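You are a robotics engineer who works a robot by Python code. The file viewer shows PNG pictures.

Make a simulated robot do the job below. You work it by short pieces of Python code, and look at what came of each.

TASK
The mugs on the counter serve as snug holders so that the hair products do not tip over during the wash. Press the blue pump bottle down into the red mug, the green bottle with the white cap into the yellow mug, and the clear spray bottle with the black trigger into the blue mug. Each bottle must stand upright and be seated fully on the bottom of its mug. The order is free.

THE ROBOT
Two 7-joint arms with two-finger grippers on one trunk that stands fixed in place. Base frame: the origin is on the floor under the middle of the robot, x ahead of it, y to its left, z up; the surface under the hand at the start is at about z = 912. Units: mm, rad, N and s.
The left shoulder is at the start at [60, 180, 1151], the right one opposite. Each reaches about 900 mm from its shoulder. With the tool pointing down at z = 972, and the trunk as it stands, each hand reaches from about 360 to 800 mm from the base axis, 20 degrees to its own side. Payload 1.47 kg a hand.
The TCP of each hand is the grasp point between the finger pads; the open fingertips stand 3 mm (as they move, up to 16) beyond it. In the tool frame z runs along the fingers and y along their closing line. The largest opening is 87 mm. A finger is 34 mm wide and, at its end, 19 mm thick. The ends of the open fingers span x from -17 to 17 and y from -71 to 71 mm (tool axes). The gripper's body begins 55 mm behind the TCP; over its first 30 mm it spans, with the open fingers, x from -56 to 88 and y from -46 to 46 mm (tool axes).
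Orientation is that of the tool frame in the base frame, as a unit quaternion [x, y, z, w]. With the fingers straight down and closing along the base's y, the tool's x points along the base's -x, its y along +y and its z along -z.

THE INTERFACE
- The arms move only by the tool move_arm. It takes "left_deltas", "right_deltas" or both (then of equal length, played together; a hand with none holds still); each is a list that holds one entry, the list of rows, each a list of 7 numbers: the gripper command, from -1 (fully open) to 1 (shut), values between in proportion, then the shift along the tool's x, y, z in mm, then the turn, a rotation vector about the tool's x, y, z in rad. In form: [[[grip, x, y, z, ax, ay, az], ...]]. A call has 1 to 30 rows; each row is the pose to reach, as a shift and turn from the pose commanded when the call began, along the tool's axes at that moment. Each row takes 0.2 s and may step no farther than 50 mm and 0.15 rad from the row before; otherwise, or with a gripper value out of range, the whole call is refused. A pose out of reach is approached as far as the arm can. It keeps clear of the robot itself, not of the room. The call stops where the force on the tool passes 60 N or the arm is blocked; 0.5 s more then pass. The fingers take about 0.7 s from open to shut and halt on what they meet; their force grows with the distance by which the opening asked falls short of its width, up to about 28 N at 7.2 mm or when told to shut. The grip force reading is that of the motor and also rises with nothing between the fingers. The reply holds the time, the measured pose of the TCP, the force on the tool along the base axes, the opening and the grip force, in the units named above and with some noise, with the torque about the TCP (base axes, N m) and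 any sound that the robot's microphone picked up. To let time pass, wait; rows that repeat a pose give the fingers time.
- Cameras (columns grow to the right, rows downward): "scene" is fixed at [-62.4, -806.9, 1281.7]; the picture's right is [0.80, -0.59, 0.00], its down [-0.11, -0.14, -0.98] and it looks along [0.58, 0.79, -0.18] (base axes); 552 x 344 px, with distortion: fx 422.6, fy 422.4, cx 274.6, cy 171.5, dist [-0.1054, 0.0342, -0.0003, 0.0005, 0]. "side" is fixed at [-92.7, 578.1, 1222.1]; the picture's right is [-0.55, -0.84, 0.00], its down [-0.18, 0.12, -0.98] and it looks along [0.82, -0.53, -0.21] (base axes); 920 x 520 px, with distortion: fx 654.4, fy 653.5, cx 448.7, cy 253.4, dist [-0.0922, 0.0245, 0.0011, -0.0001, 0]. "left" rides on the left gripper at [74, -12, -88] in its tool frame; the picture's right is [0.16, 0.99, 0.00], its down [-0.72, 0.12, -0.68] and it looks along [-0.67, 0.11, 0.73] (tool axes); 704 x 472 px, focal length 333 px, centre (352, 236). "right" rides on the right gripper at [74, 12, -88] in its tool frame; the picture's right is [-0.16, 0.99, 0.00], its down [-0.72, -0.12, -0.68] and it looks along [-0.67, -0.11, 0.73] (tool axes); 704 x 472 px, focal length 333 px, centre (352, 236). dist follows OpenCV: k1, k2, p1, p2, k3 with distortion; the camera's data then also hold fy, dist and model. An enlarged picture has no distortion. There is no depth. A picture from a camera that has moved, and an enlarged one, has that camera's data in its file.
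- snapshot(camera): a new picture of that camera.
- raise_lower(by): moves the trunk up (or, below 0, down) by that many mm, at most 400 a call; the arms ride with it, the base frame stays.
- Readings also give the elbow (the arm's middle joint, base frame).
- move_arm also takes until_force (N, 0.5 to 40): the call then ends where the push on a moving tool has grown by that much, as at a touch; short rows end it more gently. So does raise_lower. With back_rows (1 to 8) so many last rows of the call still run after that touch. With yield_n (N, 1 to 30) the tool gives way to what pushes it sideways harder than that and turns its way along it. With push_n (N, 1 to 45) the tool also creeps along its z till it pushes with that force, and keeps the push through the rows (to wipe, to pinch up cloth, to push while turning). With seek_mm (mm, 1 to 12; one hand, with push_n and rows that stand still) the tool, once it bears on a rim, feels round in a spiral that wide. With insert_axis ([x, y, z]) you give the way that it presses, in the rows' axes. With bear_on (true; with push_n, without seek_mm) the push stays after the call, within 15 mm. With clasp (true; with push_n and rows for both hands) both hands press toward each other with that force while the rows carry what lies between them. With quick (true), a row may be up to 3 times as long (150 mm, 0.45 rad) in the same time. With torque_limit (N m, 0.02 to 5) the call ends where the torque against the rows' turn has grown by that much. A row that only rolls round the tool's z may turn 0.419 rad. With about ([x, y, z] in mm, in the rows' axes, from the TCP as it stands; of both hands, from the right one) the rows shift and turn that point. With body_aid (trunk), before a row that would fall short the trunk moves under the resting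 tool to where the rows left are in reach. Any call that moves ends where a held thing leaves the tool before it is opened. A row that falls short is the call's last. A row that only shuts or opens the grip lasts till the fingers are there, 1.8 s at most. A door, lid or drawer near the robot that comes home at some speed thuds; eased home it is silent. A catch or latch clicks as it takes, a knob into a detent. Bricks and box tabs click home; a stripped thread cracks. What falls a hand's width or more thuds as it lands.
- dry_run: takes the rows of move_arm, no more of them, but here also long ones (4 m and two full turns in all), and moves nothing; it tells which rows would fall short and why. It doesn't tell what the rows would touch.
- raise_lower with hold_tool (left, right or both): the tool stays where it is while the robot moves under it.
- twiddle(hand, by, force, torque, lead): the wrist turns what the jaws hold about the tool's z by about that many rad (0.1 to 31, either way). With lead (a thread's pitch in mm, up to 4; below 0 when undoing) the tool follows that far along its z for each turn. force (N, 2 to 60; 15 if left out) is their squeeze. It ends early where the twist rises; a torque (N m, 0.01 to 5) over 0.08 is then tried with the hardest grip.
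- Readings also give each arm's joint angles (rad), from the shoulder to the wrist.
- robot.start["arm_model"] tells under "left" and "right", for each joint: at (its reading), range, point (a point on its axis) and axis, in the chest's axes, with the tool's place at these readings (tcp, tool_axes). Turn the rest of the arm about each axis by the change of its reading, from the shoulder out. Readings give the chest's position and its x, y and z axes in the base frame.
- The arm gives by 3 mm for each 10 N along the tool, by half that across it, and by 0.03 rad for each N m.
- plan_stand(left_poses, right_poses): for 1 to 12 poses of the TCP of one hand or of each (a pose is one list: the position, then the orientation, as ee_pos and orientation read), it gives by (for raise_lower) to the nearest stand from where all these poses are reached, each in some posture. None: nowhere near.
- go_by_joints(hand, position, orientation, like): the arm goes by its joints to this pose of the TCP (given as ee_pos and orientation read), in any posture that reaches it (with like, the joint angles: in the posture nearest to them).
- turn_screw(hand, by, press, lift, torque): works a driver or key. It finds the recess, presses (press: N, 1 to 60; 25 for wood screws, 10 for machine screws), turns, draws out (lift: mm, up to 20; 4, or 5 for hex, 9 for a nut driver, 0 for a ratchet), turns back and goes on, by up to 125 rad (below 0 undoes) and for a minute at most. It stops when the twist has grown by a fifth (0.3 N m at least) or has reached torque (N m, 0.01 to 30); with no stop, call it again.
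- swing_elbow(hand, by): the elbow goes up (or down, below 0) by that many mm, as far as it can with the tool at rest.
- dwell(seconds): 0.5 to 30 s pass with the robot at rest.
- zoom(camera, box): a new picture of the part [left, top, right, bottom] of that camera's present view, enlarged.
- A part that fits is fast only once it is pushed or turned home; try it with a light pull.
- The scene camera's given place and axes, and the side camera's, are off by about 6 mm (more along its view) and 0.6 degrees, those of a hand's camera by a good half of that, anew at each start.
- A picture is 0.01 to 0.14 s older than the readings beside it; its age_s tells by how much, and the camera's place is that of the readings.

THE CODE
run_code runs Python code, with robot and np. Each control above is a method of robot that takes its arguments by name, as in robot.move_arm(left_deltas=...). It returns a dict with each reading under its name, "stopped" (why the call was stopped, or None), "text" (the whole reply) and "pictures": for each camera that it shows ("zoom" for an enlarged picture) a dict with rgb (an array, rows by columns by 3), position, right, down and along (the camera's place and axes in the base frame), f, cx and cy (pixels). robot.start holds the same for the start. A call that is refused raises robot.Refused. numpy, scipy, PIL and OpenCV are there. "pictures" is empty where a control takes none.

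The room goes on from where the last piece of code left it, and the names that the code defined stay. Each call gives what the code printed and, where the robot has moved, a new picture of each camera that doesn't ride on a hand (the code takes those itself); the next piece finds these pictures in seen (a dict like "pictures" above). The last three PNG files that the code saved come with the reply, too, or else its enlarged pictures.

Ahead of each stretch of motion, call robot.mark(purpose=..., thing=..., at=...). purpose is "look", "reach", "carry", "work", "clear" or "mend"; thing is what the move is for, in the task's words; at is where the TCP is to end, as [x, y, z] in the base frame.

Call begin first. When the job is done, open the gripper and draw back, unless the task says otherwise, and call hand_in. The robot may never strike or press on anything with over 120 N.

Request:
begin()

```text
The code runs in /workdir/runs/start0.
time: 0.0
left_ee_pos: [460.1, 296.3, 1237.6]
left_orientation: [0.0, 1.0, 0.0, 0.0]
left_ft_force: [-0.6, 0.3, 0.1]
left_ft_torque: [0.0, -0.01, 0.0]
left_width: 86.7
left_gripper_force: 0.1
left_joint angles: [0.072, 0.086, 0.04, 1.768, -0.368, 1.295, 0.07]
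left_elbow: [128.3, 304.3, 1491.3]
right_ee_pos: [582.0, -127.2, 1175.6]
right_orientation: [0.0, 1.0, -0.001, 0.0]
right_ft_force: [-0.1, -0.2, 0.2]
right_ft_torque: [-0.01, -0.03, -0.05]
right_width: 86.7
right_gripper_force: 0.1
right_joint angles: [-0.323, 0.531, -0.133, 1.485, -0.295, 1.218, 0.321]
right_elbow: [269.5, -219.5, 1451.3]
trunk travel left (down, up): [-151.0, 79.0]
chest position: [30.4, 0.8, 1151.1]
chest axes: [[1.0, 0.0, 0.0], [0.0, 1.0, 0.0], [0.0, 0.0, 1.0]]
at 0 s; pictures: scene, side
```

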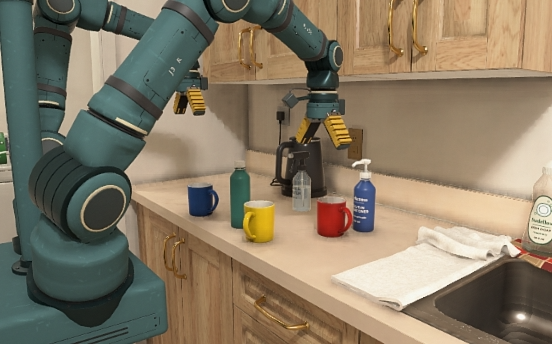

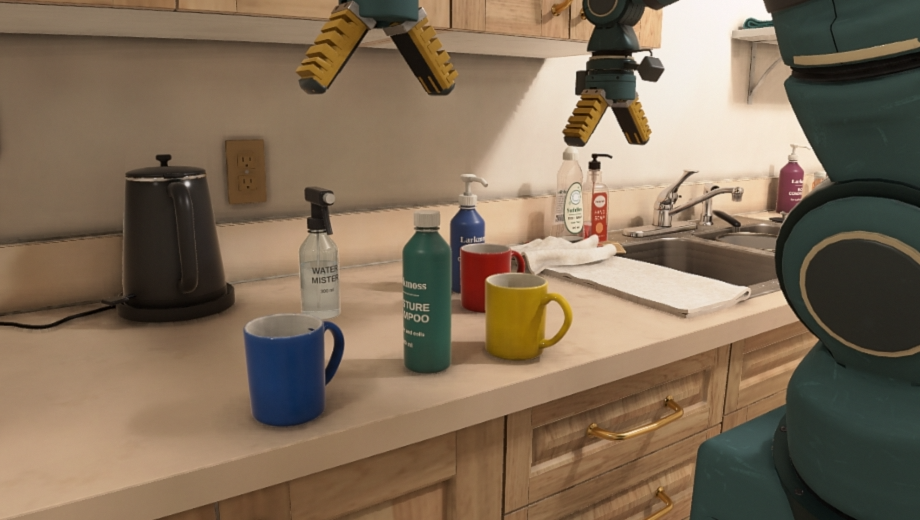

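```python
import numpy as np, cv2
from PIL import Image
print(robot.start.keys())
print(robot.start['arm_model'])
for k,v in robot.start['pictures'].items(): print(k,{a:b for a,b in v.items() if a!='rgb'})
P={}
def save(p,name,scale=1):
    im=Image.fromarray(p['rgb'])
    if scale!=1: im=im.resize((int(im.width*scale),int(im.height*scale)),Image.LANCZOS)
    im.save(name+'.png')
for c in ['left','right']:
    r=robot.snapshot(camera=c); P[c+'0']=r['pictures'][c]; save(P[c+'0'],c+'0',1.5)
    print({a:b for a,b in P[c+'0'].items() if a!='rgb'})
```

```text
dict_keys(['stopped', 'text', 'time', 'left_ee_pos', 'left_orientation', 'left_ft_force', 'left_ft_torque', 'left_width', 'left_gripper_force', 'left_joint angles', 'left_elbow', 'right_ee_pos', 'right_orientation', 'right_ft_force', 'right_ft_torque', 'right_width', 'right_gripper_force', 'right_joint angles', 'right_elbow', 'trunk travel left (down, up)', 'chest position', 'chest axes', 'pictures', 'arm_model'])
{'left': {'at': [0.07243, 0.08552, 0.03962, 1.76819, -0.36774, 1.29451, 0.06964], 'range': [[-2.25147, 2.25147], [-1.46608, 2.05949], [-2.56563, 2.56563], [0.03491, 2.56563], [-2.86234, 2.86234], [-2.00713, 2.00713], [-3.00197, 3.00197]], 'point': [[30.0, 122.9, -155.6], [30.0, 179.7, 0.0], [39.3, 217.6, 102.0], [98.4, 306.2, 336.5], [212.1, 311.8, 340.8], [431.3, 296.5, 278.5], [431.3, 296.5, 208.5]], 'axis': [[0.0, 0.3429, 0.9394], [-0.0723, 0.9369, -0.342], [-0.0853, -0.3475, -0.9338], [-0.033, 0.9377, -0.3459], [-0.9598, 0.0669, 0.2728], [0.0695, 0.9976, -0.0001], [0.0, 0.0001, 1.0]], 'slides': [False, False, False, False, False, False, False], 'tcp': [431.4, 296.5, 86.1], 'tool_axes': [[-1.0, -0.0001, 0.0], [-0.0001, 1.0, -0.0001], [0.0, -0.0001, -1.0]]}, 'right': {'at': [-0.32376, 0.53075, -0.13212, 1.48458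, -0.29426, 1.21911, 0.32132], 'range': [[-2.25147, 2.25147], [-1.46608, 2.05949], [-2.56563, 2.56563], [0.03491, 2.56563], [-2.86234, 2.86234], [-2.00713, 2.00713], [-3.00197, 3.00197]], 'point': [[30.0, -122.9, -155.6], [30.0, -179.7, 0.0], [82.4, -195.5, 94.5], [236.6, -220.7, 299.2], [347.6, -195.2, 295.9], [551.1, -127.4, 217.1], [551.1, -127.4, 147.1]], 'axis': [[0.0, 0.3429, -0.9394], [-0.3181, 0.8906, 0.3251], [0.4798, -0.1445, 0.8654], [-0.2076, 0.9396, 0.272], [0.8906, 0.2966, -0.3448], [-0.316, 0.9488, -0.0002], [-0.0003, -0.0003, -1.0]], 'slides': [False, False, False, False, False, False, False], 'tcp': [551.0, -127.5, 24.7], 'tool_axes': [[-1.0, -0.0002, 0.0003], [-0.0002, 1.0, -0.0003], [-0.0003, -0.0003, -1.0]]}}
scene {'position': array([ -62.4, -806.9, 1281.7]), 'right': array([ 0.8041, -0.5945,  0.    ]), 'down': array([-0.1065, -0.144 , -0.9838]), 'along': array([ 0.5849,  0.7911, -0.1791]), 'f': 422.6, 'cx': 274.6, 'cy': 171.5, 'fy': 422.4, 'dist': array([-0.1054,  0.0342, -0.0003,  0.0005,  0.    ]), 'model': 'radial', 'age_s': 0.024}
right {'position': array([ 505.5, -115.2, 1262.4]), 'right': array([0.1581, 0.9875, 0.0011]), 'down': array([ 0.7244, -0.1167,  0.6795]), 'along': array([ 0.671 , -0.1066, -0.7337]), 'f': 333.2, 'cx': 352.0, 'cy': 236.0, 'age_s': 0.037}
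left {'position': array([ 387.7,  283.9, 1326.5]), 'right': array([-0.1579,  0.9874,  0.0022]), 'down': array([0.7225, 0.114 , 0.6819]), 'along': array([ 0.6731,  0.1093, -0.7314]), 'f': 333.2, 'cx': 352.0, 'cy': 236.0, 'age_s': 0.026}
side {'position': array([ -92.7,  578.1, 1222.1]), 'right': array([-0.5458, -0.8379,  0.    ]), 'down': array([-0.1797,  0.1171, -0.9767]), 'along': array([ 0.8184, -0.5331, -0.2145]), 'f': 654.4, 'cx': 448.7, 'cy': 253.4, 'fy': 653.5, 'dist': array([-0.0922,  0.0245,  0.0011, -0.0001,  0.    ]), 'model': 'radial', 'age_s': 0.03}
{'position': array([ 387.7,  283.9, 1326.5]), 'right': array([-0.1579,  0.9874,  0.0022]), 'down': array([0.7225, 0.114 , 0.6819]), 'along': array([ 0.6731,  0.1093, -0.7314]), 'f': 333.2, 'cx': 352.0, 'cy': 236.0, 'age_s': 0.026}
{'position': array([ 505.5, -115.2, 1262.4]), 'right': array([0.1581, 0.9875, 0.0011]), 'down': array([ 0.7244, -0.1167,  0.6795]), 'along': array([ 0.671 , -0.1066, -0.7337]), 'f': 333.2, 'cx': 352.0, 'cy': 236.0, 'age_s': 0.037}
at 0 s; pictures: left0.png, right0.png
```

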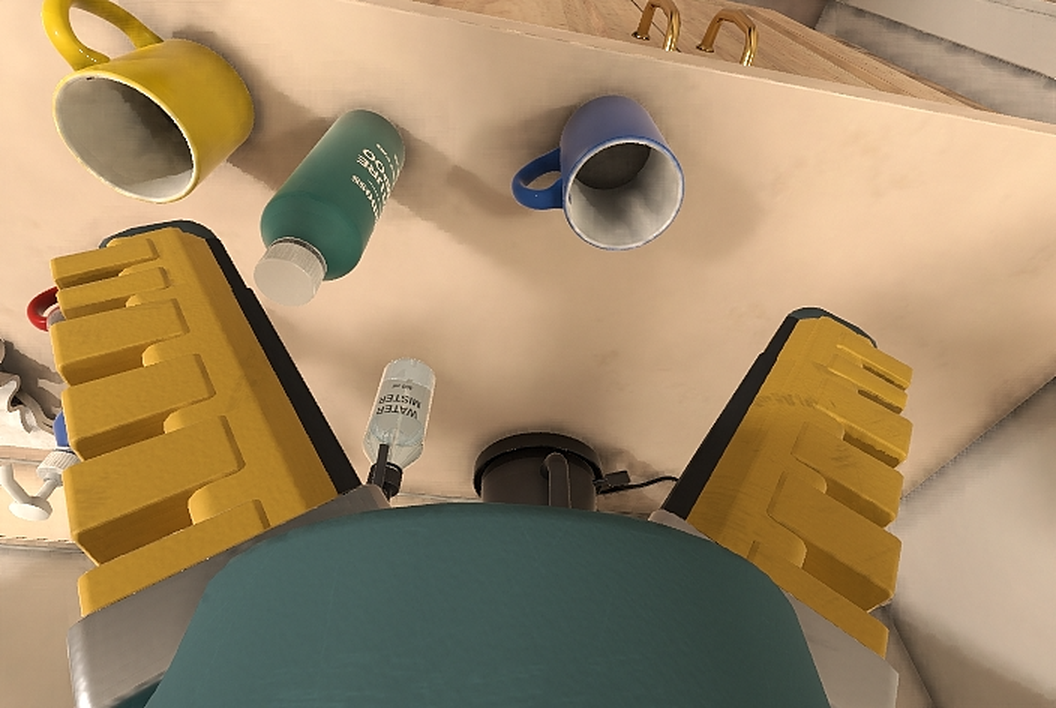

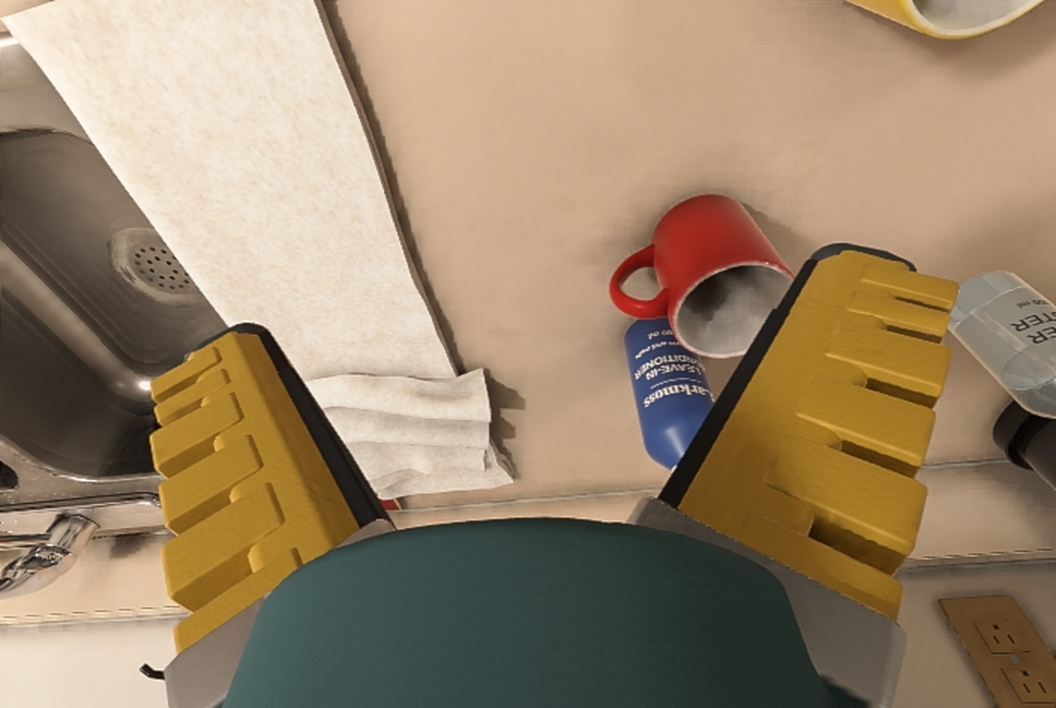

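```python
def zoom(cam,box,name):
    r=robot.zoom(camera=cam,box=box); p=r['pictures']['zoom']; P[name]=p; save(p,name)
    print(name,p['rgb'].shape,{a:b for a,b in p.items() if a!='rgb'})
    return p
zoom('side',[220,290,380,440],'s_bmug')
zoom('side',[370,190,590,390],'s_green')
zoom('side',[250,170,400,330],'s_spray')
```

```text
s_bmug (518, 920, 3) {'position': array([ -92.7,  578.1, 1222.1]), 'right': array([-0.5458, -0.8379,  0.    ]), 'down': array([-0.1797,  0.1171, -0.9767]), 'along': array([ 0.8184, -0.5331, -0.2145]), 'f': 2207.0, 'cx': 968.4, 'cy': -123.7, 'age_s': 0.03}
s_green (518, 920, 3) {'position': array([ -92.7,  578.1, 1222.1]), 'right': array([-0.5458, -0.8379,  0.    ]), 'down': array([-0.1797,  0.1171, -0.9767]), 'along': array([ 0.8184, -0.5331, -0.2145]), 'f': 1679.5, 'cx': 378.6, 'cy': 163.8, 'age_s': 0.03}
s_spray (518, 920, 3) {'position': array([ -92.7,  578.1, 1222.1]), 'right': array([-0.5458, -0.8379,  0.    ]), 'down': array([-0.1797,  0.1171, -0.9767]), 'along': array([ 0.8184, -0.5331, -0.2145]), 'f': 2093.6, 'cx': 859.0, 'cy': 270.0, 'age_s': 0.03}
at 0 s; pictures: s_bmug.png, s_green.png, s_spray.png
```

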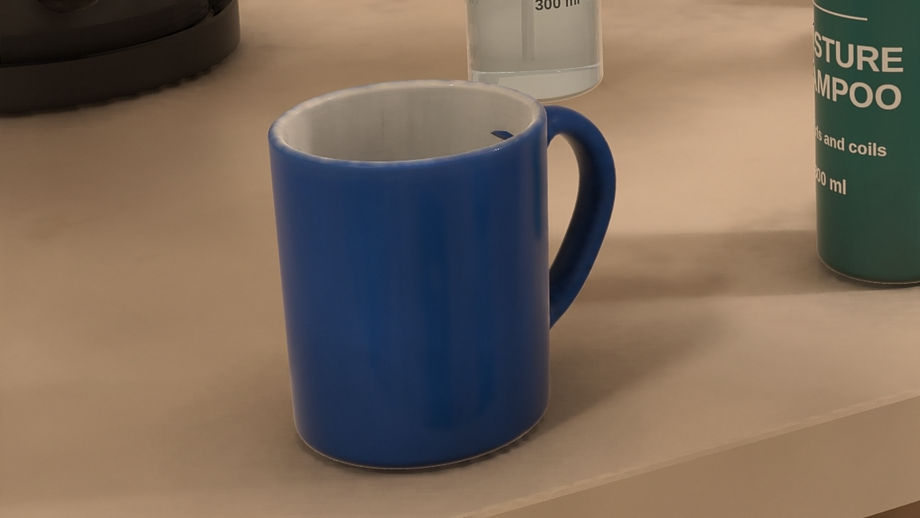

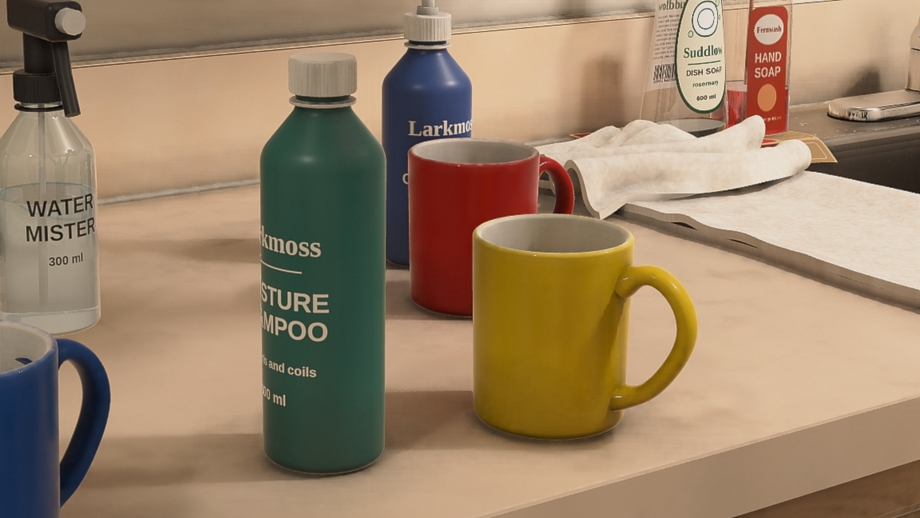

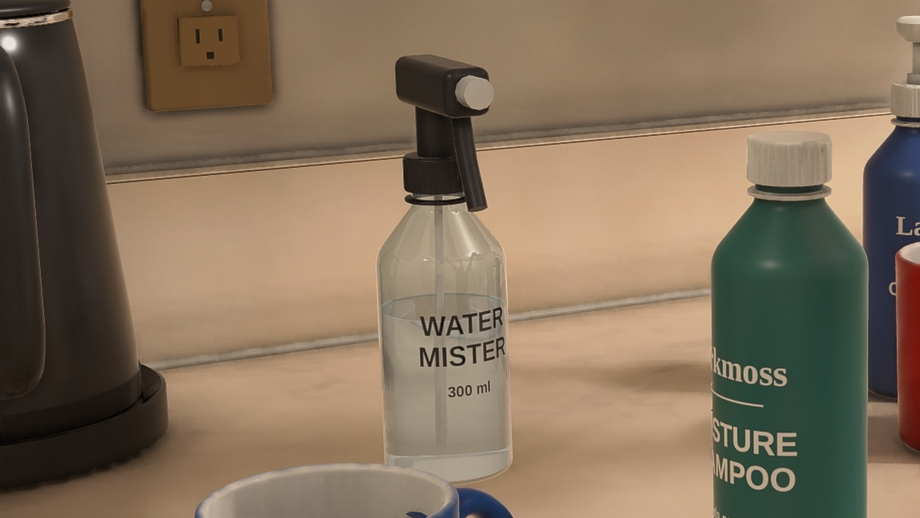

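```python
zoom('side',[400,160,560,320],'s_pump')
zoom('scene',[280,140,390,250],'c_pump')
zoom('scene',[180,145,290,255],'c_green')
```

```text
s_pump (518, 920, 3) {'position': array([ -92.7,  578.1, 1222.1]), 'right': array([-0.5458, -0.8379,  0.    ]), 'down': array([-0.1797,  0.1171, -0.9767]), 'along': array([ 0.8184, -0.5331, -0.2145]), 'f': 2103.9, 'cx': 358.5, 'cy': 302.3, 'age_s': 0.03}
c_pump (347, 552, 3) {'position': array([ -62.4, -806.9, 1281.7]), 'right': array([ 0.8041, -0.5945,  0.    ]), 'down': array([-0.1065, -0.144 , -0.9838]), 'along': array([ 0.5849,  0.7911, -0.1791]), 'f': 1316.8, 'cx': 85.7, 'cy': 99.0, 'age_s': 0.024}
c_green (347, 552, 3) {'position': array([ -62.4, -806.9, 1281.7]), 'right': array([ 0.8041, -0.5945,  0.    ]), 'down': array([-0.1065, -0.144 , -0.9838]), 'along': array([ 0.5849,  0.7911, -0.1791]), 'f': 1319.8, 'cx': 401.1, 'cy': 83.0, 'age_s': 0.024}
at 0 s; pictures: s_pump.png, c_pump.png, c_green.png
```

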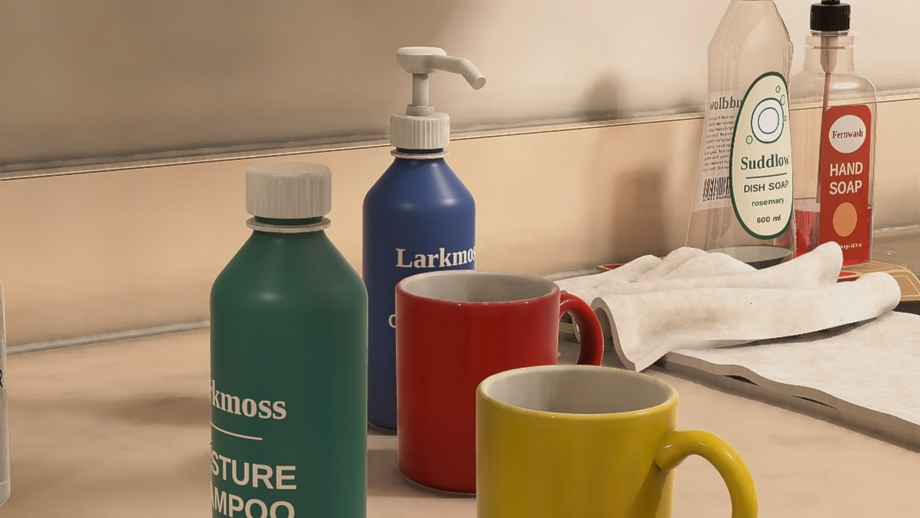

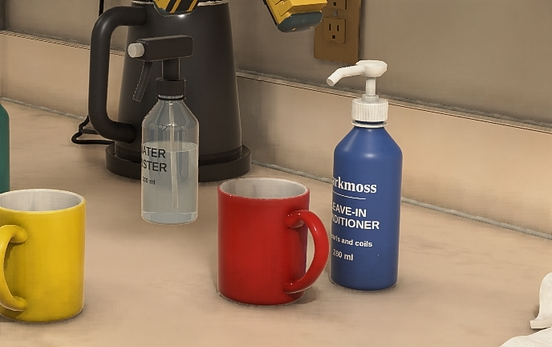

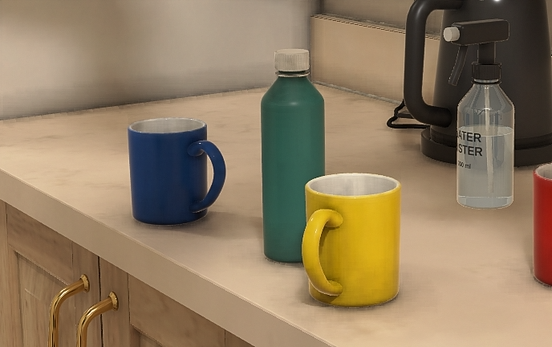

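```python
from scipy.spatial.transform import Rotation as Rot
from scipy.optimize import least_squares
def ray(p,u,v):
    fy=p.get('fy',p['f'])
    if 'dist' in p:
        K=np.array([[p['f'],0,p['cx']],[0,fy,p['cy']],[0,0,1]])
        x,y=cv2.undistortPoints(np.array([[[u,v]]],float),K,np.array(p['dist']))[0,0]
    else: x,y=(u-p['cx'])/p['f'],(v-p['cy'])/fy
    d=p['along']+x*p['right']+y*p['down']
    return np.array(p['position'],float),d/np.linalg.norm(d)
def proj(p,X):
    X=np.atleast_2d(X)-p['position']
    z=X@p['along']; x=X@p['right']/z; y=X@p['down']/z
    if 'dist' in p:
        k1,k2,p1,p2,k3=p['dist']; r2=x*x+y*y; s=1+k1*r2+k2*r2*r2
        x,y=x*s+2*p1*x*y+p2*(r2+2*x*x), y*s+p1*(r2+2*y*y)+2*p2*x*y
    return np.c_[p['cx']+p['f']*x,p['cy']+p.get('fy',p['f'])*y]
def tri(*obs):
    A=np.zeros((3,3));b=np.zeros(3);rs=[]
    for n,u,v in obs:
        o,d=ray(P[n],u,v);M=np.eye(3)-np.outer(d,d);A+=M;b+=M@o;rs.append((o,M))
    X=np.linalg.solve(A,b)
    return X.round(1),[round(float(np.linalg.norm(M@(X-o))),1) for o,M in rs]
def onz(n,u,v,z):
    o,d=ray(P[n],u,v);return (o+d*(z-o[2])/d[2]).round(1)
P['side0']=robot.start['pictures']['side'];P['scene0']=robot.start['pictures']['scene']
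print('bmug rim',tri(('s_bmug',407,123),('c_green',167.5,126),('left0',624/1.5,193/1.5)))
print('ymug rim',tri(('s_green',553,235),('c_green',353,186),('left0',124/1.5,135/1.5)))
print('rmug rim',tri(('s_pump',478,288),('c_pump',264,189)))
print('green cap top',tri(('s_green',322.5,58),('c_green',292,52),('left0',286/1.5,278/1.5)))
print('pump top',tri(('s_pump',421,49),('c_pump',371.5,62),('left0',30/1.5,510/1.5)))
print('pump nozzle',tri(('s_pump',479,82),('c_pump',330,82),))
print('spray collar top',tri(('s_spray',434,157),('c_pump',171,81),))
print('spray nozzle',tri(('s_spray',478,94),('c_pump',132,50),))
print('spray back top',tri(('s_spray',415,56),('c_pump',188,36),))
print('bases', onz('s_bmug',420,417,912),onz('s_green',324,453,912),onz('s_green',548,414,912),onz('s_spray',449,466,912),onz('c_pump',363,280,912),onz('c_pump',263,290,912),onz('c_pump',169,217,912))
```

```text
bmug rim (array([ 523.8,  374.6, 1005.4]), [3.8, 5.4, 3.2])
ymug rim (array([ 534.8,   61.7, 1007.8]), [3.6, 5.1, 5.0])
rmug rim (array([ 712.6,  -16.5, 1006.8]), [3.0, 3.0])
green cap top (array([ 554.2,  184.8, 1103.1]), [2.9, 6.2, 4.6])
pump top (array([ 807.7,  -48.8, 1114.8]), [1.9, 5.8, 4.6])
pump nozzle (array([ 756.2,  -47.5, 1100.2]), [3.6, 3.6])
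spray collar top (array([ 809.4,  222.5, 1061.1]), [5.5, 5.5])
spray nozzle (array([ 756.8,  222. , 1097.1]), [4.4, 4.4])
spray back top (array([ 830.6,  221.5, 1106. ]), [4.9, 4.9])
bases [529.2 375.7 912. ] [559.8 184.5 912. ] [541.8  61.1 912. ] [828.1 215.2 912. ] [807.5 -47.  912. ] [716.2 -14.  912. ] [803.9 217.6 912. ]
at 0 s; pictures: none, as the robot has not moved
```

```python
zoom('scene',[160,0,552,160],'c_cab')
zoom('side',[300,0,760,160],'s_cab')
zoom('left',[335,55,465,175],'l_bmug')
save(P['c_cab'],'c_cab',2)
print(onz('left0',400/1.5,12/1.5,912),onz('left0',1050/1.5,130/1.5,912))
print(onz('side0',0,492,912),onz('side0',780,305,912))
print('backsplash',onz('side0',10,314,912),onz('side0',380,263,912),onz('right0',600/1.5,487/1.5,912))
```

```text
c_cab (347, 552, 3) {'position': array([ -62.4, -806.9, 1281.7]), 'right': array([ 0.8041, -0.5945,  0.    ]), 'down': array([-0.1065, -0.144 , -0.9838]), 'along': array([ 0.5849,  0.7911, -0.1791]), 'f': 568.0, 'cx': 157.9, 'cy': 250.1, 'age_s': 0.024}
s_cab (518, 920, 3) {'position': array([ -92.7,  578.1, 1222.1]), 'right': array([-0.5458, -0.8379,  0.    ]), 'down': array([-0.1797,  0.1171, -0.9767]), 'along': array([ 0.8184, -0.5331, -0.2145]), 'f': 1270.2, 'cx': 294.2, 'cy': 550.1, 'age_s': 0.03}
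l_bmug (472, 704, 3) {'position': array([ 387.7,  283.9, 1326.5]), 'right': array([-0.1579,  0.9874,  0.0022]), 'down': array([0.7225, 0.114 , 0.6819]), 'along': array([ 0.6731,  0.1093, -0.7314]), 'f': 1310.4, 'cx': 163.2, 'cy': 711.9, 'age_s': 0.026}
[463.5 207.3 912. ] [461.6 720.3 912. ]
[509.2 639.3 912. ] [ 458.3 -435.3  912. ]
backsplash [1096.5  641.3  912. ] [1090.4  -22.6  912. ] [1067.5 -112.3  912. ]
at 0 s; pictures: s_cab.png, l_bmug.png, c_cab.png
```

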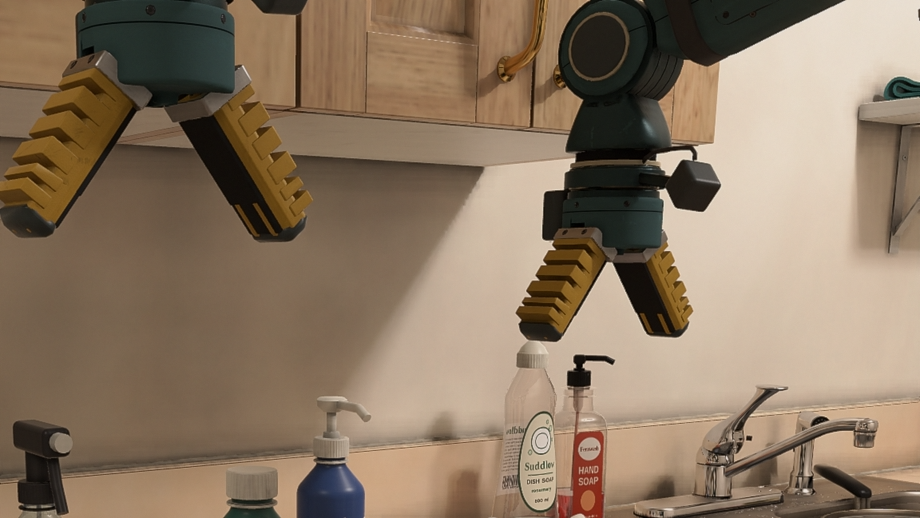

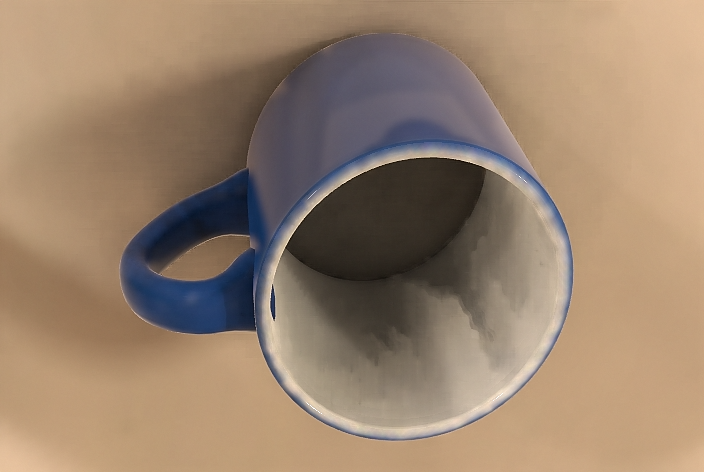

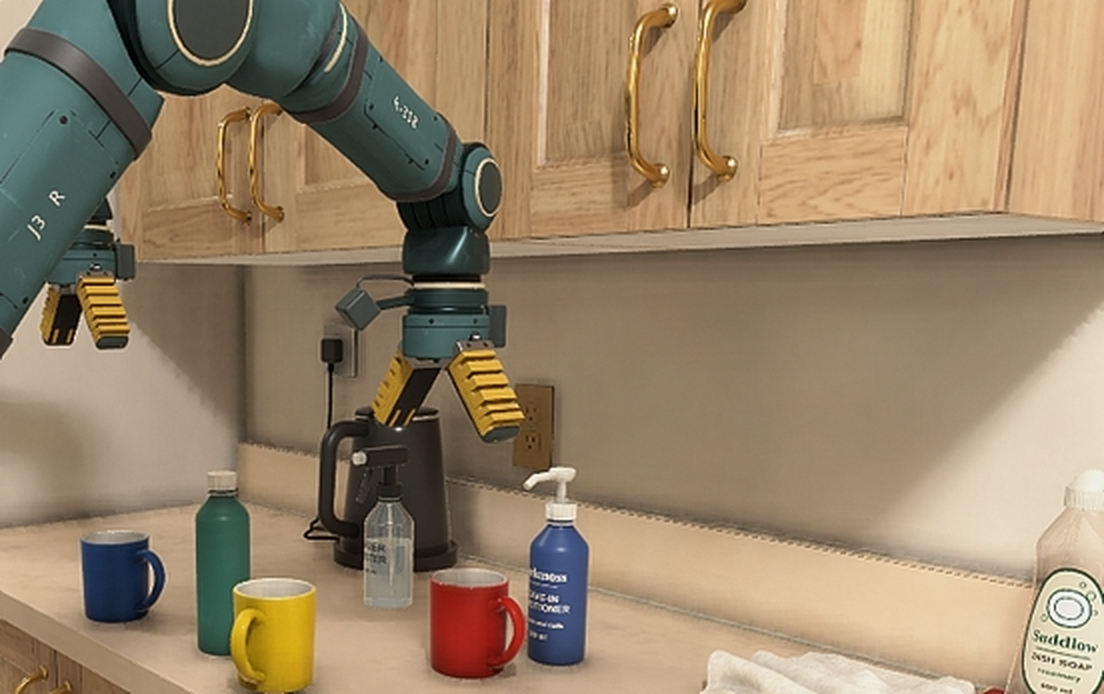

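```python
print('gap',tri(('c_cab',344,114),('s_cab',531,127)))
print('corner',tri(('c_cab',502.5,106),('s_cab',714,143)))
print('gap2',tri(('c_cab',243,120),('s_cab',298,108)))
print('handle',tri(('c_cab',329,87),('s_cab',506,68)))
print('kettle knob',tri(('side0',163,157),('scene0',305,133)))
print('kettle base',onz('side0',176,303,912),onz('left0',540/1.5,432/1.5,912))
print('kettle handle',tri(('side0',188,287),('c_pump',100,130),('left0',557/1.5,458/1.5)))
zoom('left',[20,0,180,145],'l_ymug')
zoom('left',[150,60,290,215],'l_green')
zoom('left',[215,225,315,345],'l_spray')
```

```text
gap (array([ 754.7, -216.5, 1338.8]), [4.2, 4.2])
corner (array([ 758. , -458.2, 1338.4]), [4.1, 4.1])
gap2 (array([ 758.3,   20.4, 1338.6]), [4.9, 4.9])
handle (array([ 753.7, -184.6, 1384.2]), [4.1, 4.1])
kettle knob (array([ 974.9,  403.3, 1147.9]), [8.1, 8.1])
kettle base [1016.2  396.9  912. ] [906.4 383.9 912. ]
kettle handle (array([860. , 401.1, 975.2]), [3.1, 9.7, 9.5])
l_ymug (472, 704, 3) {'position': array([ 387.7,  283.9, 1326.5]), 'right': array([-0.1579,  0.9874,  0.0022]), 'down': array([0.7225, 0.114 , 0.6819]), 'along': array([ 0.6731,  0.1093, -0.7314]), 'f': 1084.5, 'cx': 1145.8, 'cy': 768.2, 'age_s': 0.026}
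l_green (472, 704, 3) {'position': array([ 387.7,  283.9, 1326.5]), 'right': array([-0.1579,  0.9874,  0.0022]), 'down': array([0.7225, 0.114 , 0.6819]), 'along': array([ 0.6731,  0.1093, -0.7314]), 'f': 1014.5, 'cx': 754.0, 'cy': 535.9, 'age_s': 0.026}
l_spray (472, 704, 3) {'position': array([ 387.7,  283.9, 1326.5]), 'right': array([-0.1579,  0.9874,  0.0022]), 'down': array([0.7225, 0.114 , 0.6819]), 'along': array([ 0.6731,  0.1093, -0.7314]), 'f': 1310.4, 'cx': 694.2, 'cy': 43.3, 'age_s': 0.026}
at 0 s; pictures: l_ymug.png, l_green.png, l_spray.png
```

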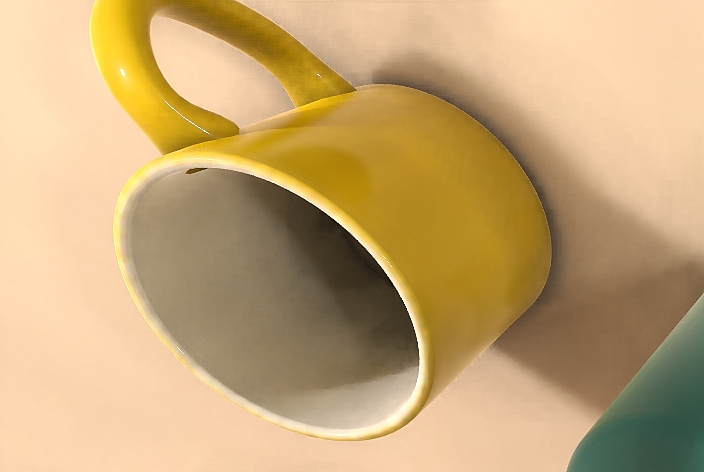

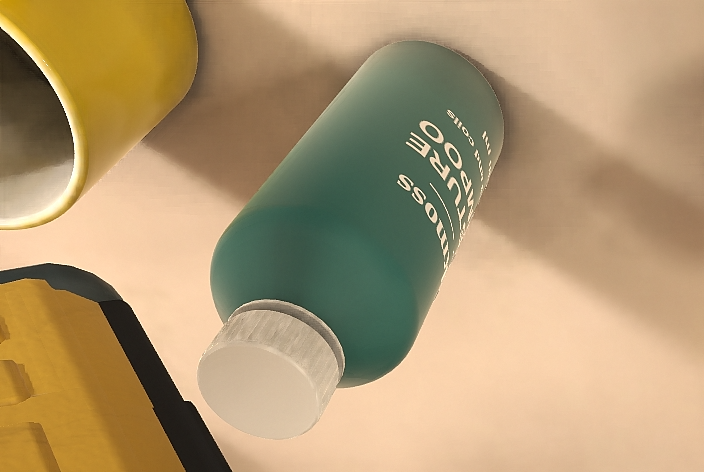

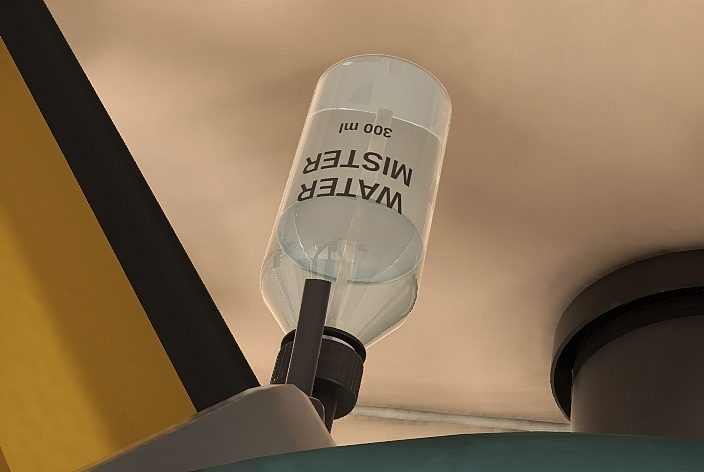

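```python
zoom('right',[395,120,545,320],'r_rmug')
zoom('side',[290,180,350,250],'s_sprayhead')
zoom('scene',[280,145,325,215],'c_spray')
```

```text
r_rmug (472, 704, 3) {'position': array([ 505.5, -115.2, 1262.4]), 'right': array([0.1581, 0.9875, 0.0011]), 'down': array([ 0.7244, -0.1167,  0.6795]), 'along': array([ 0.671 , -0.1066, -0.7337]), 'f': 786.3, 'cx': 73.5, 'cy': 273.8, 'age_s': 0.037}
s_sprayhead (518, 920, 3) {'position': array([ -92.7,  578.1, 1222.1]), 'right': array([-0.5458, -0.8379,  0.    ]), 'down': array([-0.1797,  0.1171, -0.9767]), 'along': array([ 0.8184, -0.5331, -0.2145]), 'f': 4791.0, 'cx': 1407.1, 'cy': 542.4, 'age_s': 0.03}
c_spray (347, 552, 3) {'position': array([ -62.4, -806.9, 1281.7]), 'right': array([ 0.8041, -0.5945,  0.    ]), 'down': array([-0.1065, -0.144 , -0.9838]), 'along': array([ 0.5849,  0.7911, -0.1791]), 'f': 2088.4, 'cx': 137.7, 'cy': 131.1, 'age_s': 0.024}
at 0 s; pictures: r_rmug.png, s_sprayhead.png, c_spray.png
```

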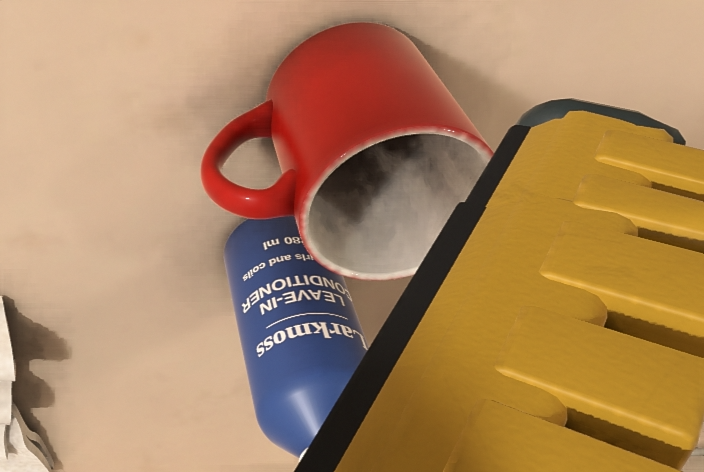

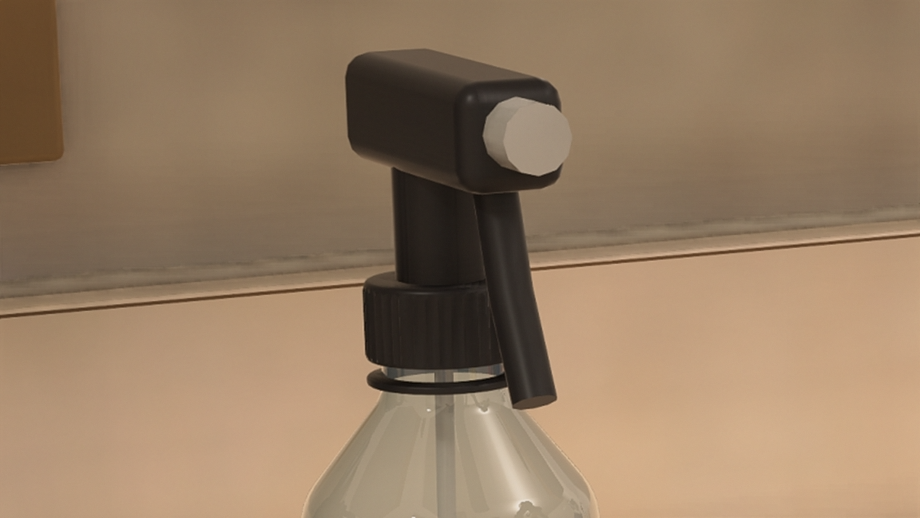

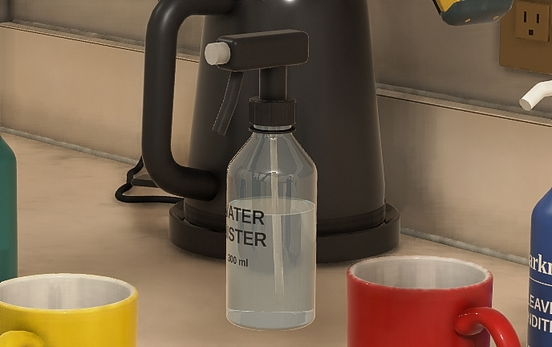

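```python
camof=lambda n:{'s':'side','c':'scene','l':'left','r':'right'}[n[0]] if n not in('scene0',) else 'scene'
def corr(p,c):
    # c: shift (3) and turn (3) in camera axes
    B=np.c_[p['right'],p['down'],p['along']]
    B2=B@Rot.from_rotvec(c[3:]).as_matrix()
    q=dict(p); q['position']=p['position']+B@c[:3]; q['right'],q['down'],q['along']=B2.T
    return q
par=dict(bx=524,by=375,yx=535,yy=62,rx=712,ry=-16,gx=554,gy=185,px=807,py=-48,sx=809,sy=222,
  bR=40,yR=40,rR=40,gR=28,pR=29,sR=29,bz=1005,yz=1005,rz=1005,gz=1103,gc=15,z0=914,pz=1115,pnx=756,pny=-47,pnz=1100,snx=757,sny=222,snz=1097,pc=15,sc=15,
  k1x=755,k1y=-216,k1z=1338,k2x=755,k2y=-458,k2z=1338)
O=[]
def circ(n,o,z,R,pts,dR=0): O.append(('c',n,o,z,R,np.array(pts,float),dR))
def sil(n,o,R,pts): O.append(('s',n,o,R,np.array(pts,float)))
def pt(n,k,uv): O.append(('p',n,k,np.array(uv,float)))
circ('s_bmug','b','bz','bR',[(420,80),(340,89),(500,87)]); sil('s_bmug','b','bR',[(268.5,140),(282,285),(293,410),(548,170),(550,385)]); circ('s_bmug','b','z0','bR',[(400,468),(320,452),(500,447)],-1)
circ('l_bmug','b','bz','bR',[(573,262),(400,440),(255,300),(290,397),(520,385)]); sil('l_bmug','b','bR',[(503,118)]); circ('l_bmug','b','z0','bR',[(380,33),(300,64),(450,52)],-1)
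sil('c_green','b','bR',[(128.5,140),(132.5,208),(207,132)]);circ('c_green','b','bz','bR',[(167,118)]);circ('c_green','b','z0','bR',[(168,225)],-1)
circ('s_green','y','yz','yR',[(553,213.5)]);sil('s_green','y','yR',[(472.5,250),(473,390),(633,255),(627,350)]);circ('s_green','y','z0','yR',[(550,439)],-1)
circ('l_ymug','y','yz','yR',[(113,228),(355,441),(180,365),(260,417),(135,172),(433,370)]);sil('l_ymug','y','yR',[(490,349),(270,118)]);circ('l_ymug','y','z0','yR',[(385,85),(551,245),(500,140)],-1)
circ('c_green','y','yz','yR',[(353,172.5)]);sil('c_green','y','yR',[(305,200),(401,200),(399,280)]);circ('c_green','y','z0','yR',[(355,306.5)],-1)
circ('s_pump','r','rz','rR',[(478,270)]);sil('s_pump','r','rR',[(395.5,300),(398,450),(560,295),(557,355)]);circ('s_pump','r','z0','rR',[(460,493)],-1)
circ('c_pump','r','rz','rR',[(264,177.5)]);sil('c_pump','r','rR',[(218,200),(218.5,280),(310,200)]);circ('c_pump','r','z0','rR',[(263,305.5)],-1)
circ('r_rmug','r','rz','rR',[(380,280),(299,225),(325,268)]);sil('r_rmug','r','rR',[(455,93),(278,155)]);circ('r_rmug','r','z0','rR',[(360,22),(300,43),(400,29)],-1)
sil('s_green','g','gR',[(260.5,170),(263.5,440),(386,170),(384.5,440)]);circ('s_green','g','z0','gR',[(324,476)],-1);sil('s_green','g','gc',[(288.5,75),(357,75)]);circ('s_green','g','gz','gc',[(322,52.5)],-1)
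sil('c_green','g','gR',[(261,110),(264,245),(324.5,110),(325.5,170)]);circ('c_green','g','z0','gR',[(290,263.5)],-1);sil('c_green','g','gc',[(274.5,60),(309.5,60)]);circ('c_green','g','gz','gc',[(292,48.5)],-1)
sil('l_green','g','gR',[(300,138),(250,200),(470,225),(430,315)]);circ('l_green','g','z0','gR',[(415,40),(470,62)],-1);circ('l_green','g','gz','gc',[(197,375),(275,439),(225,421),(310,427)],-0.5)
sil('s_pump','p','pR',[(362.5,215),(475.5,215),(475.5,260)]);sil('s_pump','p','pc',[(390,132),(450,132)]);pt('s_pump',('px','py','pz'),(421,49))
sil('c_pump','p','pR',[(333,160),(402.5,160),(397.5,270),(330.5,215)]);circ('c_pump','p','z0','pR',[(363,291)],-1);sil('c_pump','p','pc',[(352,110),(388,110)]);pt('c_pump',('px','py','pz'),(371.5,62))
sil('r_rmug','p','pR',[(228,275),(250,395)]);circ('r_rmug','p','z0','pR',[(240,224)],-1)
pt('s_pump',('pnx','pny','pnz'),(479,82));pt('c_pump',('pnx','pny','pnz'),(330,82))
sil('s_spray','s','sR',[(377,275),(384,440),(506.5,275),(512,440)]);circ('s_spray','s','z0','sR',[(475,481)],-1);sil('s_sprayhead','s','sc',[(363,320)])
sil('c_spray','s','sR',[(226.5,190),(226.5,305),(317,190),(315,305)]);circ('c_spray','s','z0','sR',[(271,331)],-1);sil('c_spray','s','sc',[(248,112),(296,112)])
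sil('l_spray','s','sR',[(305,125),(270,245),(445,150),(424,265)]);circ('l_spray','s','z0','sR',[(375,55),(425,68),(335,64)],-1)
pt('s_sprayhead',('snx','sny','snz'),(537,139));pt('c_spray',('snx','sny','snz'),(210,53))
pt('c_cab',('k1x','k1y','k1z'),(344,114));pt('s_cab',('k1x','k1y','k1z'),(531,127));pt('c_cab',('k2x','k2y','k2z'),(502.5,106));pt('s_cab',('k2x','k2y','k2z'),(714,143))
cams=['side','scene','left','right']
th=np.linspace(0,2*np.pi,361)
def segd(C,q):
    a=C[:-1];d=C[1:]-a;t=np.clip(((q-a)*d).sum(1)/(d*d).sum(1),0,1);e=q-(a+t[:,None]*d);i=np.argmin((e*e).sum(1))
    return np.linalg.norm(e[i])*np.sign(d[i,0]*e[i,1]-d[i,1]*e[i,0])
def fit(verbose=True):
    global par,CC
    ks=list(par)
    def res(x):
        v=dict(zip(ks,x)); C={c:x[len(ks)+6*i:len(ks)+6*i+6]*np.array([1,1,1,1e-3,1e-3,1e-3]) for i,c in enumerate(cams)}
        r=[];cache={}
        for ob in O:
            n=ob[1]
            if n not in cache: cache[n]=corr(P[n],C[camof(n)])
            p=cache[n]
            if ob[0]=='c':
                _,_,o,z,R,pts,dR=ob
                X=np.c_[v[o+'x']+(v[R]+dR)*np.cos(th),v[o+'y']+(v[R]+dR)*np.sin(th),np.full(361,v[z])]
                Cc=proj(p,X); s=((X[0]-p['position'])@p['along'])/p['f']
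                r+=[segd(Cc,q)*s/np.hypot(0.5,s) for q in pts]
            elif ob[0]=='s':
                _,_,o,R,pts=ob
                for q in pts:
                    oo,d=ray(p,*q);d2=d[:2]/np.linalg.norm(d[:2]);w=np.array([v[o+'x'],v[o+'y']])-oo[:2]
                    r.append((abs(d2[0]*w[1]-d2[1]*w[0])-v[R])/np.hypot(0.4,np.linalg.norm(w)/p['f']))
            else:
                X=np.array([v[k] for k in ob[2]]);r+=list((proj(p,X)[0]-ob[3])/2)
        for c in cams:
            s=1 if c in('side','scene') else .55
            r+=list(C[c][:3]/(np.array([3.5,3.5,6])*s))+list(C[c][3:]/(0.006*s))
        r.append((v['z0']-914)/2)
        return np.array(r)
    x0=np.r_[[par[k] for k in ks],np.zeros(24)]
    S=least_squares(res,x0,loss='soft_l1',f_scale=1.5,diff_step=None)
    sd=np.sqrt(np.diag(np.linalg.pinv(S.jac.T@S.jac)))
    par=dict(zip(ks,S.x)); CC={c:S.x[len(ks)+6*i:len(ks)+6*i+6]*np.array([1,1,1,1e-3,1e-3,1e-3]) for i,c in enumerate(cams)}
    if verbose:
        print(', '.join(f'{k}={par[k]:.1f}±{s:.1f}' for k,s in zip(ks,sd))); print({c:CC[c].round(4) for c in cams}); print('rms',np.sqrt((S.fun**2).mean()),'max',abs(S.fun).max())
np.set_printoptions(suppress=True,linewidth=160)
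fit()
```

```text
bx=527.7±2.2, by=373.8±2.4, yx=540.7±2.2, yy=64.9±1.9, rx=720.1±2.5, ry=-18.2±2.0, gx=558.4±2.2, gy=186.4±1.9, px=815.8±2.8, py=-49.6±2.2, sx=816.0±2.9, sy=219.4±2.2, bR=39.0±0.3, yR=39.0±0.3, rR=39.1±0.3, gR=29.1±0.2, pR=30.1±0.3, sR=29.6±0.2, bz=1009.8±2.0, yz=1010.2±2.0, rz=1009.9±2.0, gz=1105.6±1.9, gc=15.5±0.3, z0=917.2±2.2, pz=1115.5±2.1, pnx=764.2±3.0, pny=-49.5±2.4, pnz=1103.1±2.1, snx=763.6±3.0, sny=220.0±2.3, snz=1100.4±1.9, pc=15.6±0.4, sc=15.8±0.4, k1x=764.0±3.9, k1y=-219.5±3.4, k1z=1342.8±2.5, k2x=768.2±3.9, k2y=-462.4±3.7, k2z=1342.5±2.7
{'side': array([-1.6   , -0.5271,  7.7883,  0.0003, -0.0002, -0.0031]), 'scene': array([ 1.3663, -0.6125, -4.6902,  0.0056,  0.0046,  0.0009]), 'left': array([ 2.2333, -0.9069,  5.366 ,  0.0031,  0.0022, -0.0003]), 'right': array([-1.5834, -1.0566,  0.6209,  0.001 , -0.0039, -0.0049])}
rms 0.7935809620313173 max 2.871761544170055
at 0 s; pictures: none, as the robot has not moved
```

```python
def cp(n): return corr(P[n],CC[camof(n)])
def conz(n,u,v,z):
    o,d=ray(cp(n),u,v);return (o+d*(z-o[2])/d[2])
b=np.array([par['bx'],par['by']])
print('inner rim',[np.linalg.norm(conz('l_bmug',u,v,par['bz'])[:2]-b).round(1) for u,v in [(430,157),(340,187),(290,240),(500,175),(400,427),(558,262)]])
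for z in (917,922,927,935,950):
    print('inner bottom',z,[np.linalg.norm(conz('l_bmug',u,v,z)[:2]-b).round(1) for u,v in [(287,250),(320,272),(365,281),(440,251),(470,217),(485,175)]])
def zat(n,o,u,v):
    oo,d=ray(cp(n),u,v);w=np.array([par[o+'x'],par[o+'y']])-oo[:2];t=w@d[:2]/(d[:2]@d[:2]);X=oo+t*d;return round(X[2],1),round(np.linalg.norm(X[:2]-oo[:2]-w),1)
print('green',[zat('s_green','g',*q) for q in [(260.5,158),(297,106),(289,99),(289,90),(289,58)]])
print('pump',[zat('s_pump','p',*q) for q in [(362.5,205),(396,158),(391,152),(390,144),(390,117),(407,106),(412,72),(396,55)]])
print('spray',[zat('s_spray','s',*q) for q in [(377,262),(411,206),(405,198),(404,188),(403,157),(416,108)]])
zoom('side',[280,0,480,110],'s_lgrip')
zoom('scene',[280,70,370,160],'c_rgrip');save(P['c_rgrip'],'c_rgrip',2)
zoom('side',[540,20,690,160],'s_rgrip')
```

```text
inner rim [np.float64(36.6), np.float64(36.4), np.float64(36.3), np.float64(36.3), np.float64(34.9), np.float64(36.2)]
inner bottom 917 [np.float64(34.8), np.float64(35.3), np.float64(36.2), np.float64(36.5), np.float64(36.5), np.float64(35.8)]
inner bottom 922 [np.float64(33.6), np.float64(33.4), np.float64(33.9), np.float64(34.1), np.float64(34.6), np.float64(34.4)]
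inner bottom 927 [np.float64(32.5), np.float64(31.6), np.float64(31.6), np.float64(31.8), np.float64(32.7), np.float64(33.2)]
inner bottom 935 [np.float64(30.9), np.float64(28.9), np.float64(27.9), np.float64(28.2), np.float64(29.9), np.float64(31.5)]
inner bottom 950 [np.float64(29.1), np.float64(24.6), np.float64(21.2), np.float64(21.6), np.float64(25.3), np.float64(29.3)]
green [(np.float64(1059.1), np.float64(28.6)), (np.float64(1083.0), np.float64(11.7)), (np.float64(1086.3), np.float64(15.3)), (np.float64(1090.4), np.float64(15.3)), (np.float64(1105.1), np.float64(15.2))]
pump [(np.float64(1033.2), np.float64(30.0)), (np.float64(1058.2), np.float64(12.5)), (np.float64(1061.4), np.float64(15.1)), (np.float64(1065.6), np.float64(15.7)), (np.float64(1079.9), np.float64(15.8)), (np.float64(1085.7), np.float64(6.9)), (np.float64(1103.5), np.float64(4.5)), (np.float64(1112.3), np.float64(12.8))]
spray [(np.float64(1017.3), np.float64(29.2)), (np.float64(1042.8), np.float64(12.8)), (np.float64(1046.7), np.float64(15.3)), (np.float64(1051.3), np.float64(15.6)), (np.float64(1065.7), np.float64(15.4)), (np.float64(1088.1), np.float64(8.7))]
s_lgrip (518, 920, 3) {'position': array([ -92.7,  578.1, 1222.1]), 'right': array([-0.5458, -0.8379,  0.    ]), 'down': array([-0.1797,  0.1171, -0.9767]), 'along': array([ 0.8184, -0.5331, -0.2145]), 'f': 2948.3, 'cx': 776.4, 'cy': 1167.7, 'age_s': 0.03}
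c_rgrip (347, 552, 3) {'position': array([ -62.4, -806.9, 1281.7]), 'right': array([ 0.8041, -0.5945,  0.    ]), 'down': array([-0.1065, -0.144 , -0.9838]), 'along': array([ 0.5849,  0.7911, -0.1791]), 'f': 1608.3, 'cx': 82.1, 'cy': 390.5, 'age_s': 0.024}
s_rgrip (518, 920, 3) {'position': array([ -92.7,  578.1, 1222.1]), 'right': array([-0.5458, -0.8379,  0.    ]), 'down': array([-0.1797,  0.1171, -0.9767]), 'along': array([ 0.8184, -0.5331, -0.2145]), 'f': 2322.2, 'cx': -141.7, 'cy': 850.8, 'age_s': 0.03}
at 0 s; pictures: s_lgrip.png, c_rgrip.png, s_rgrip.png
```

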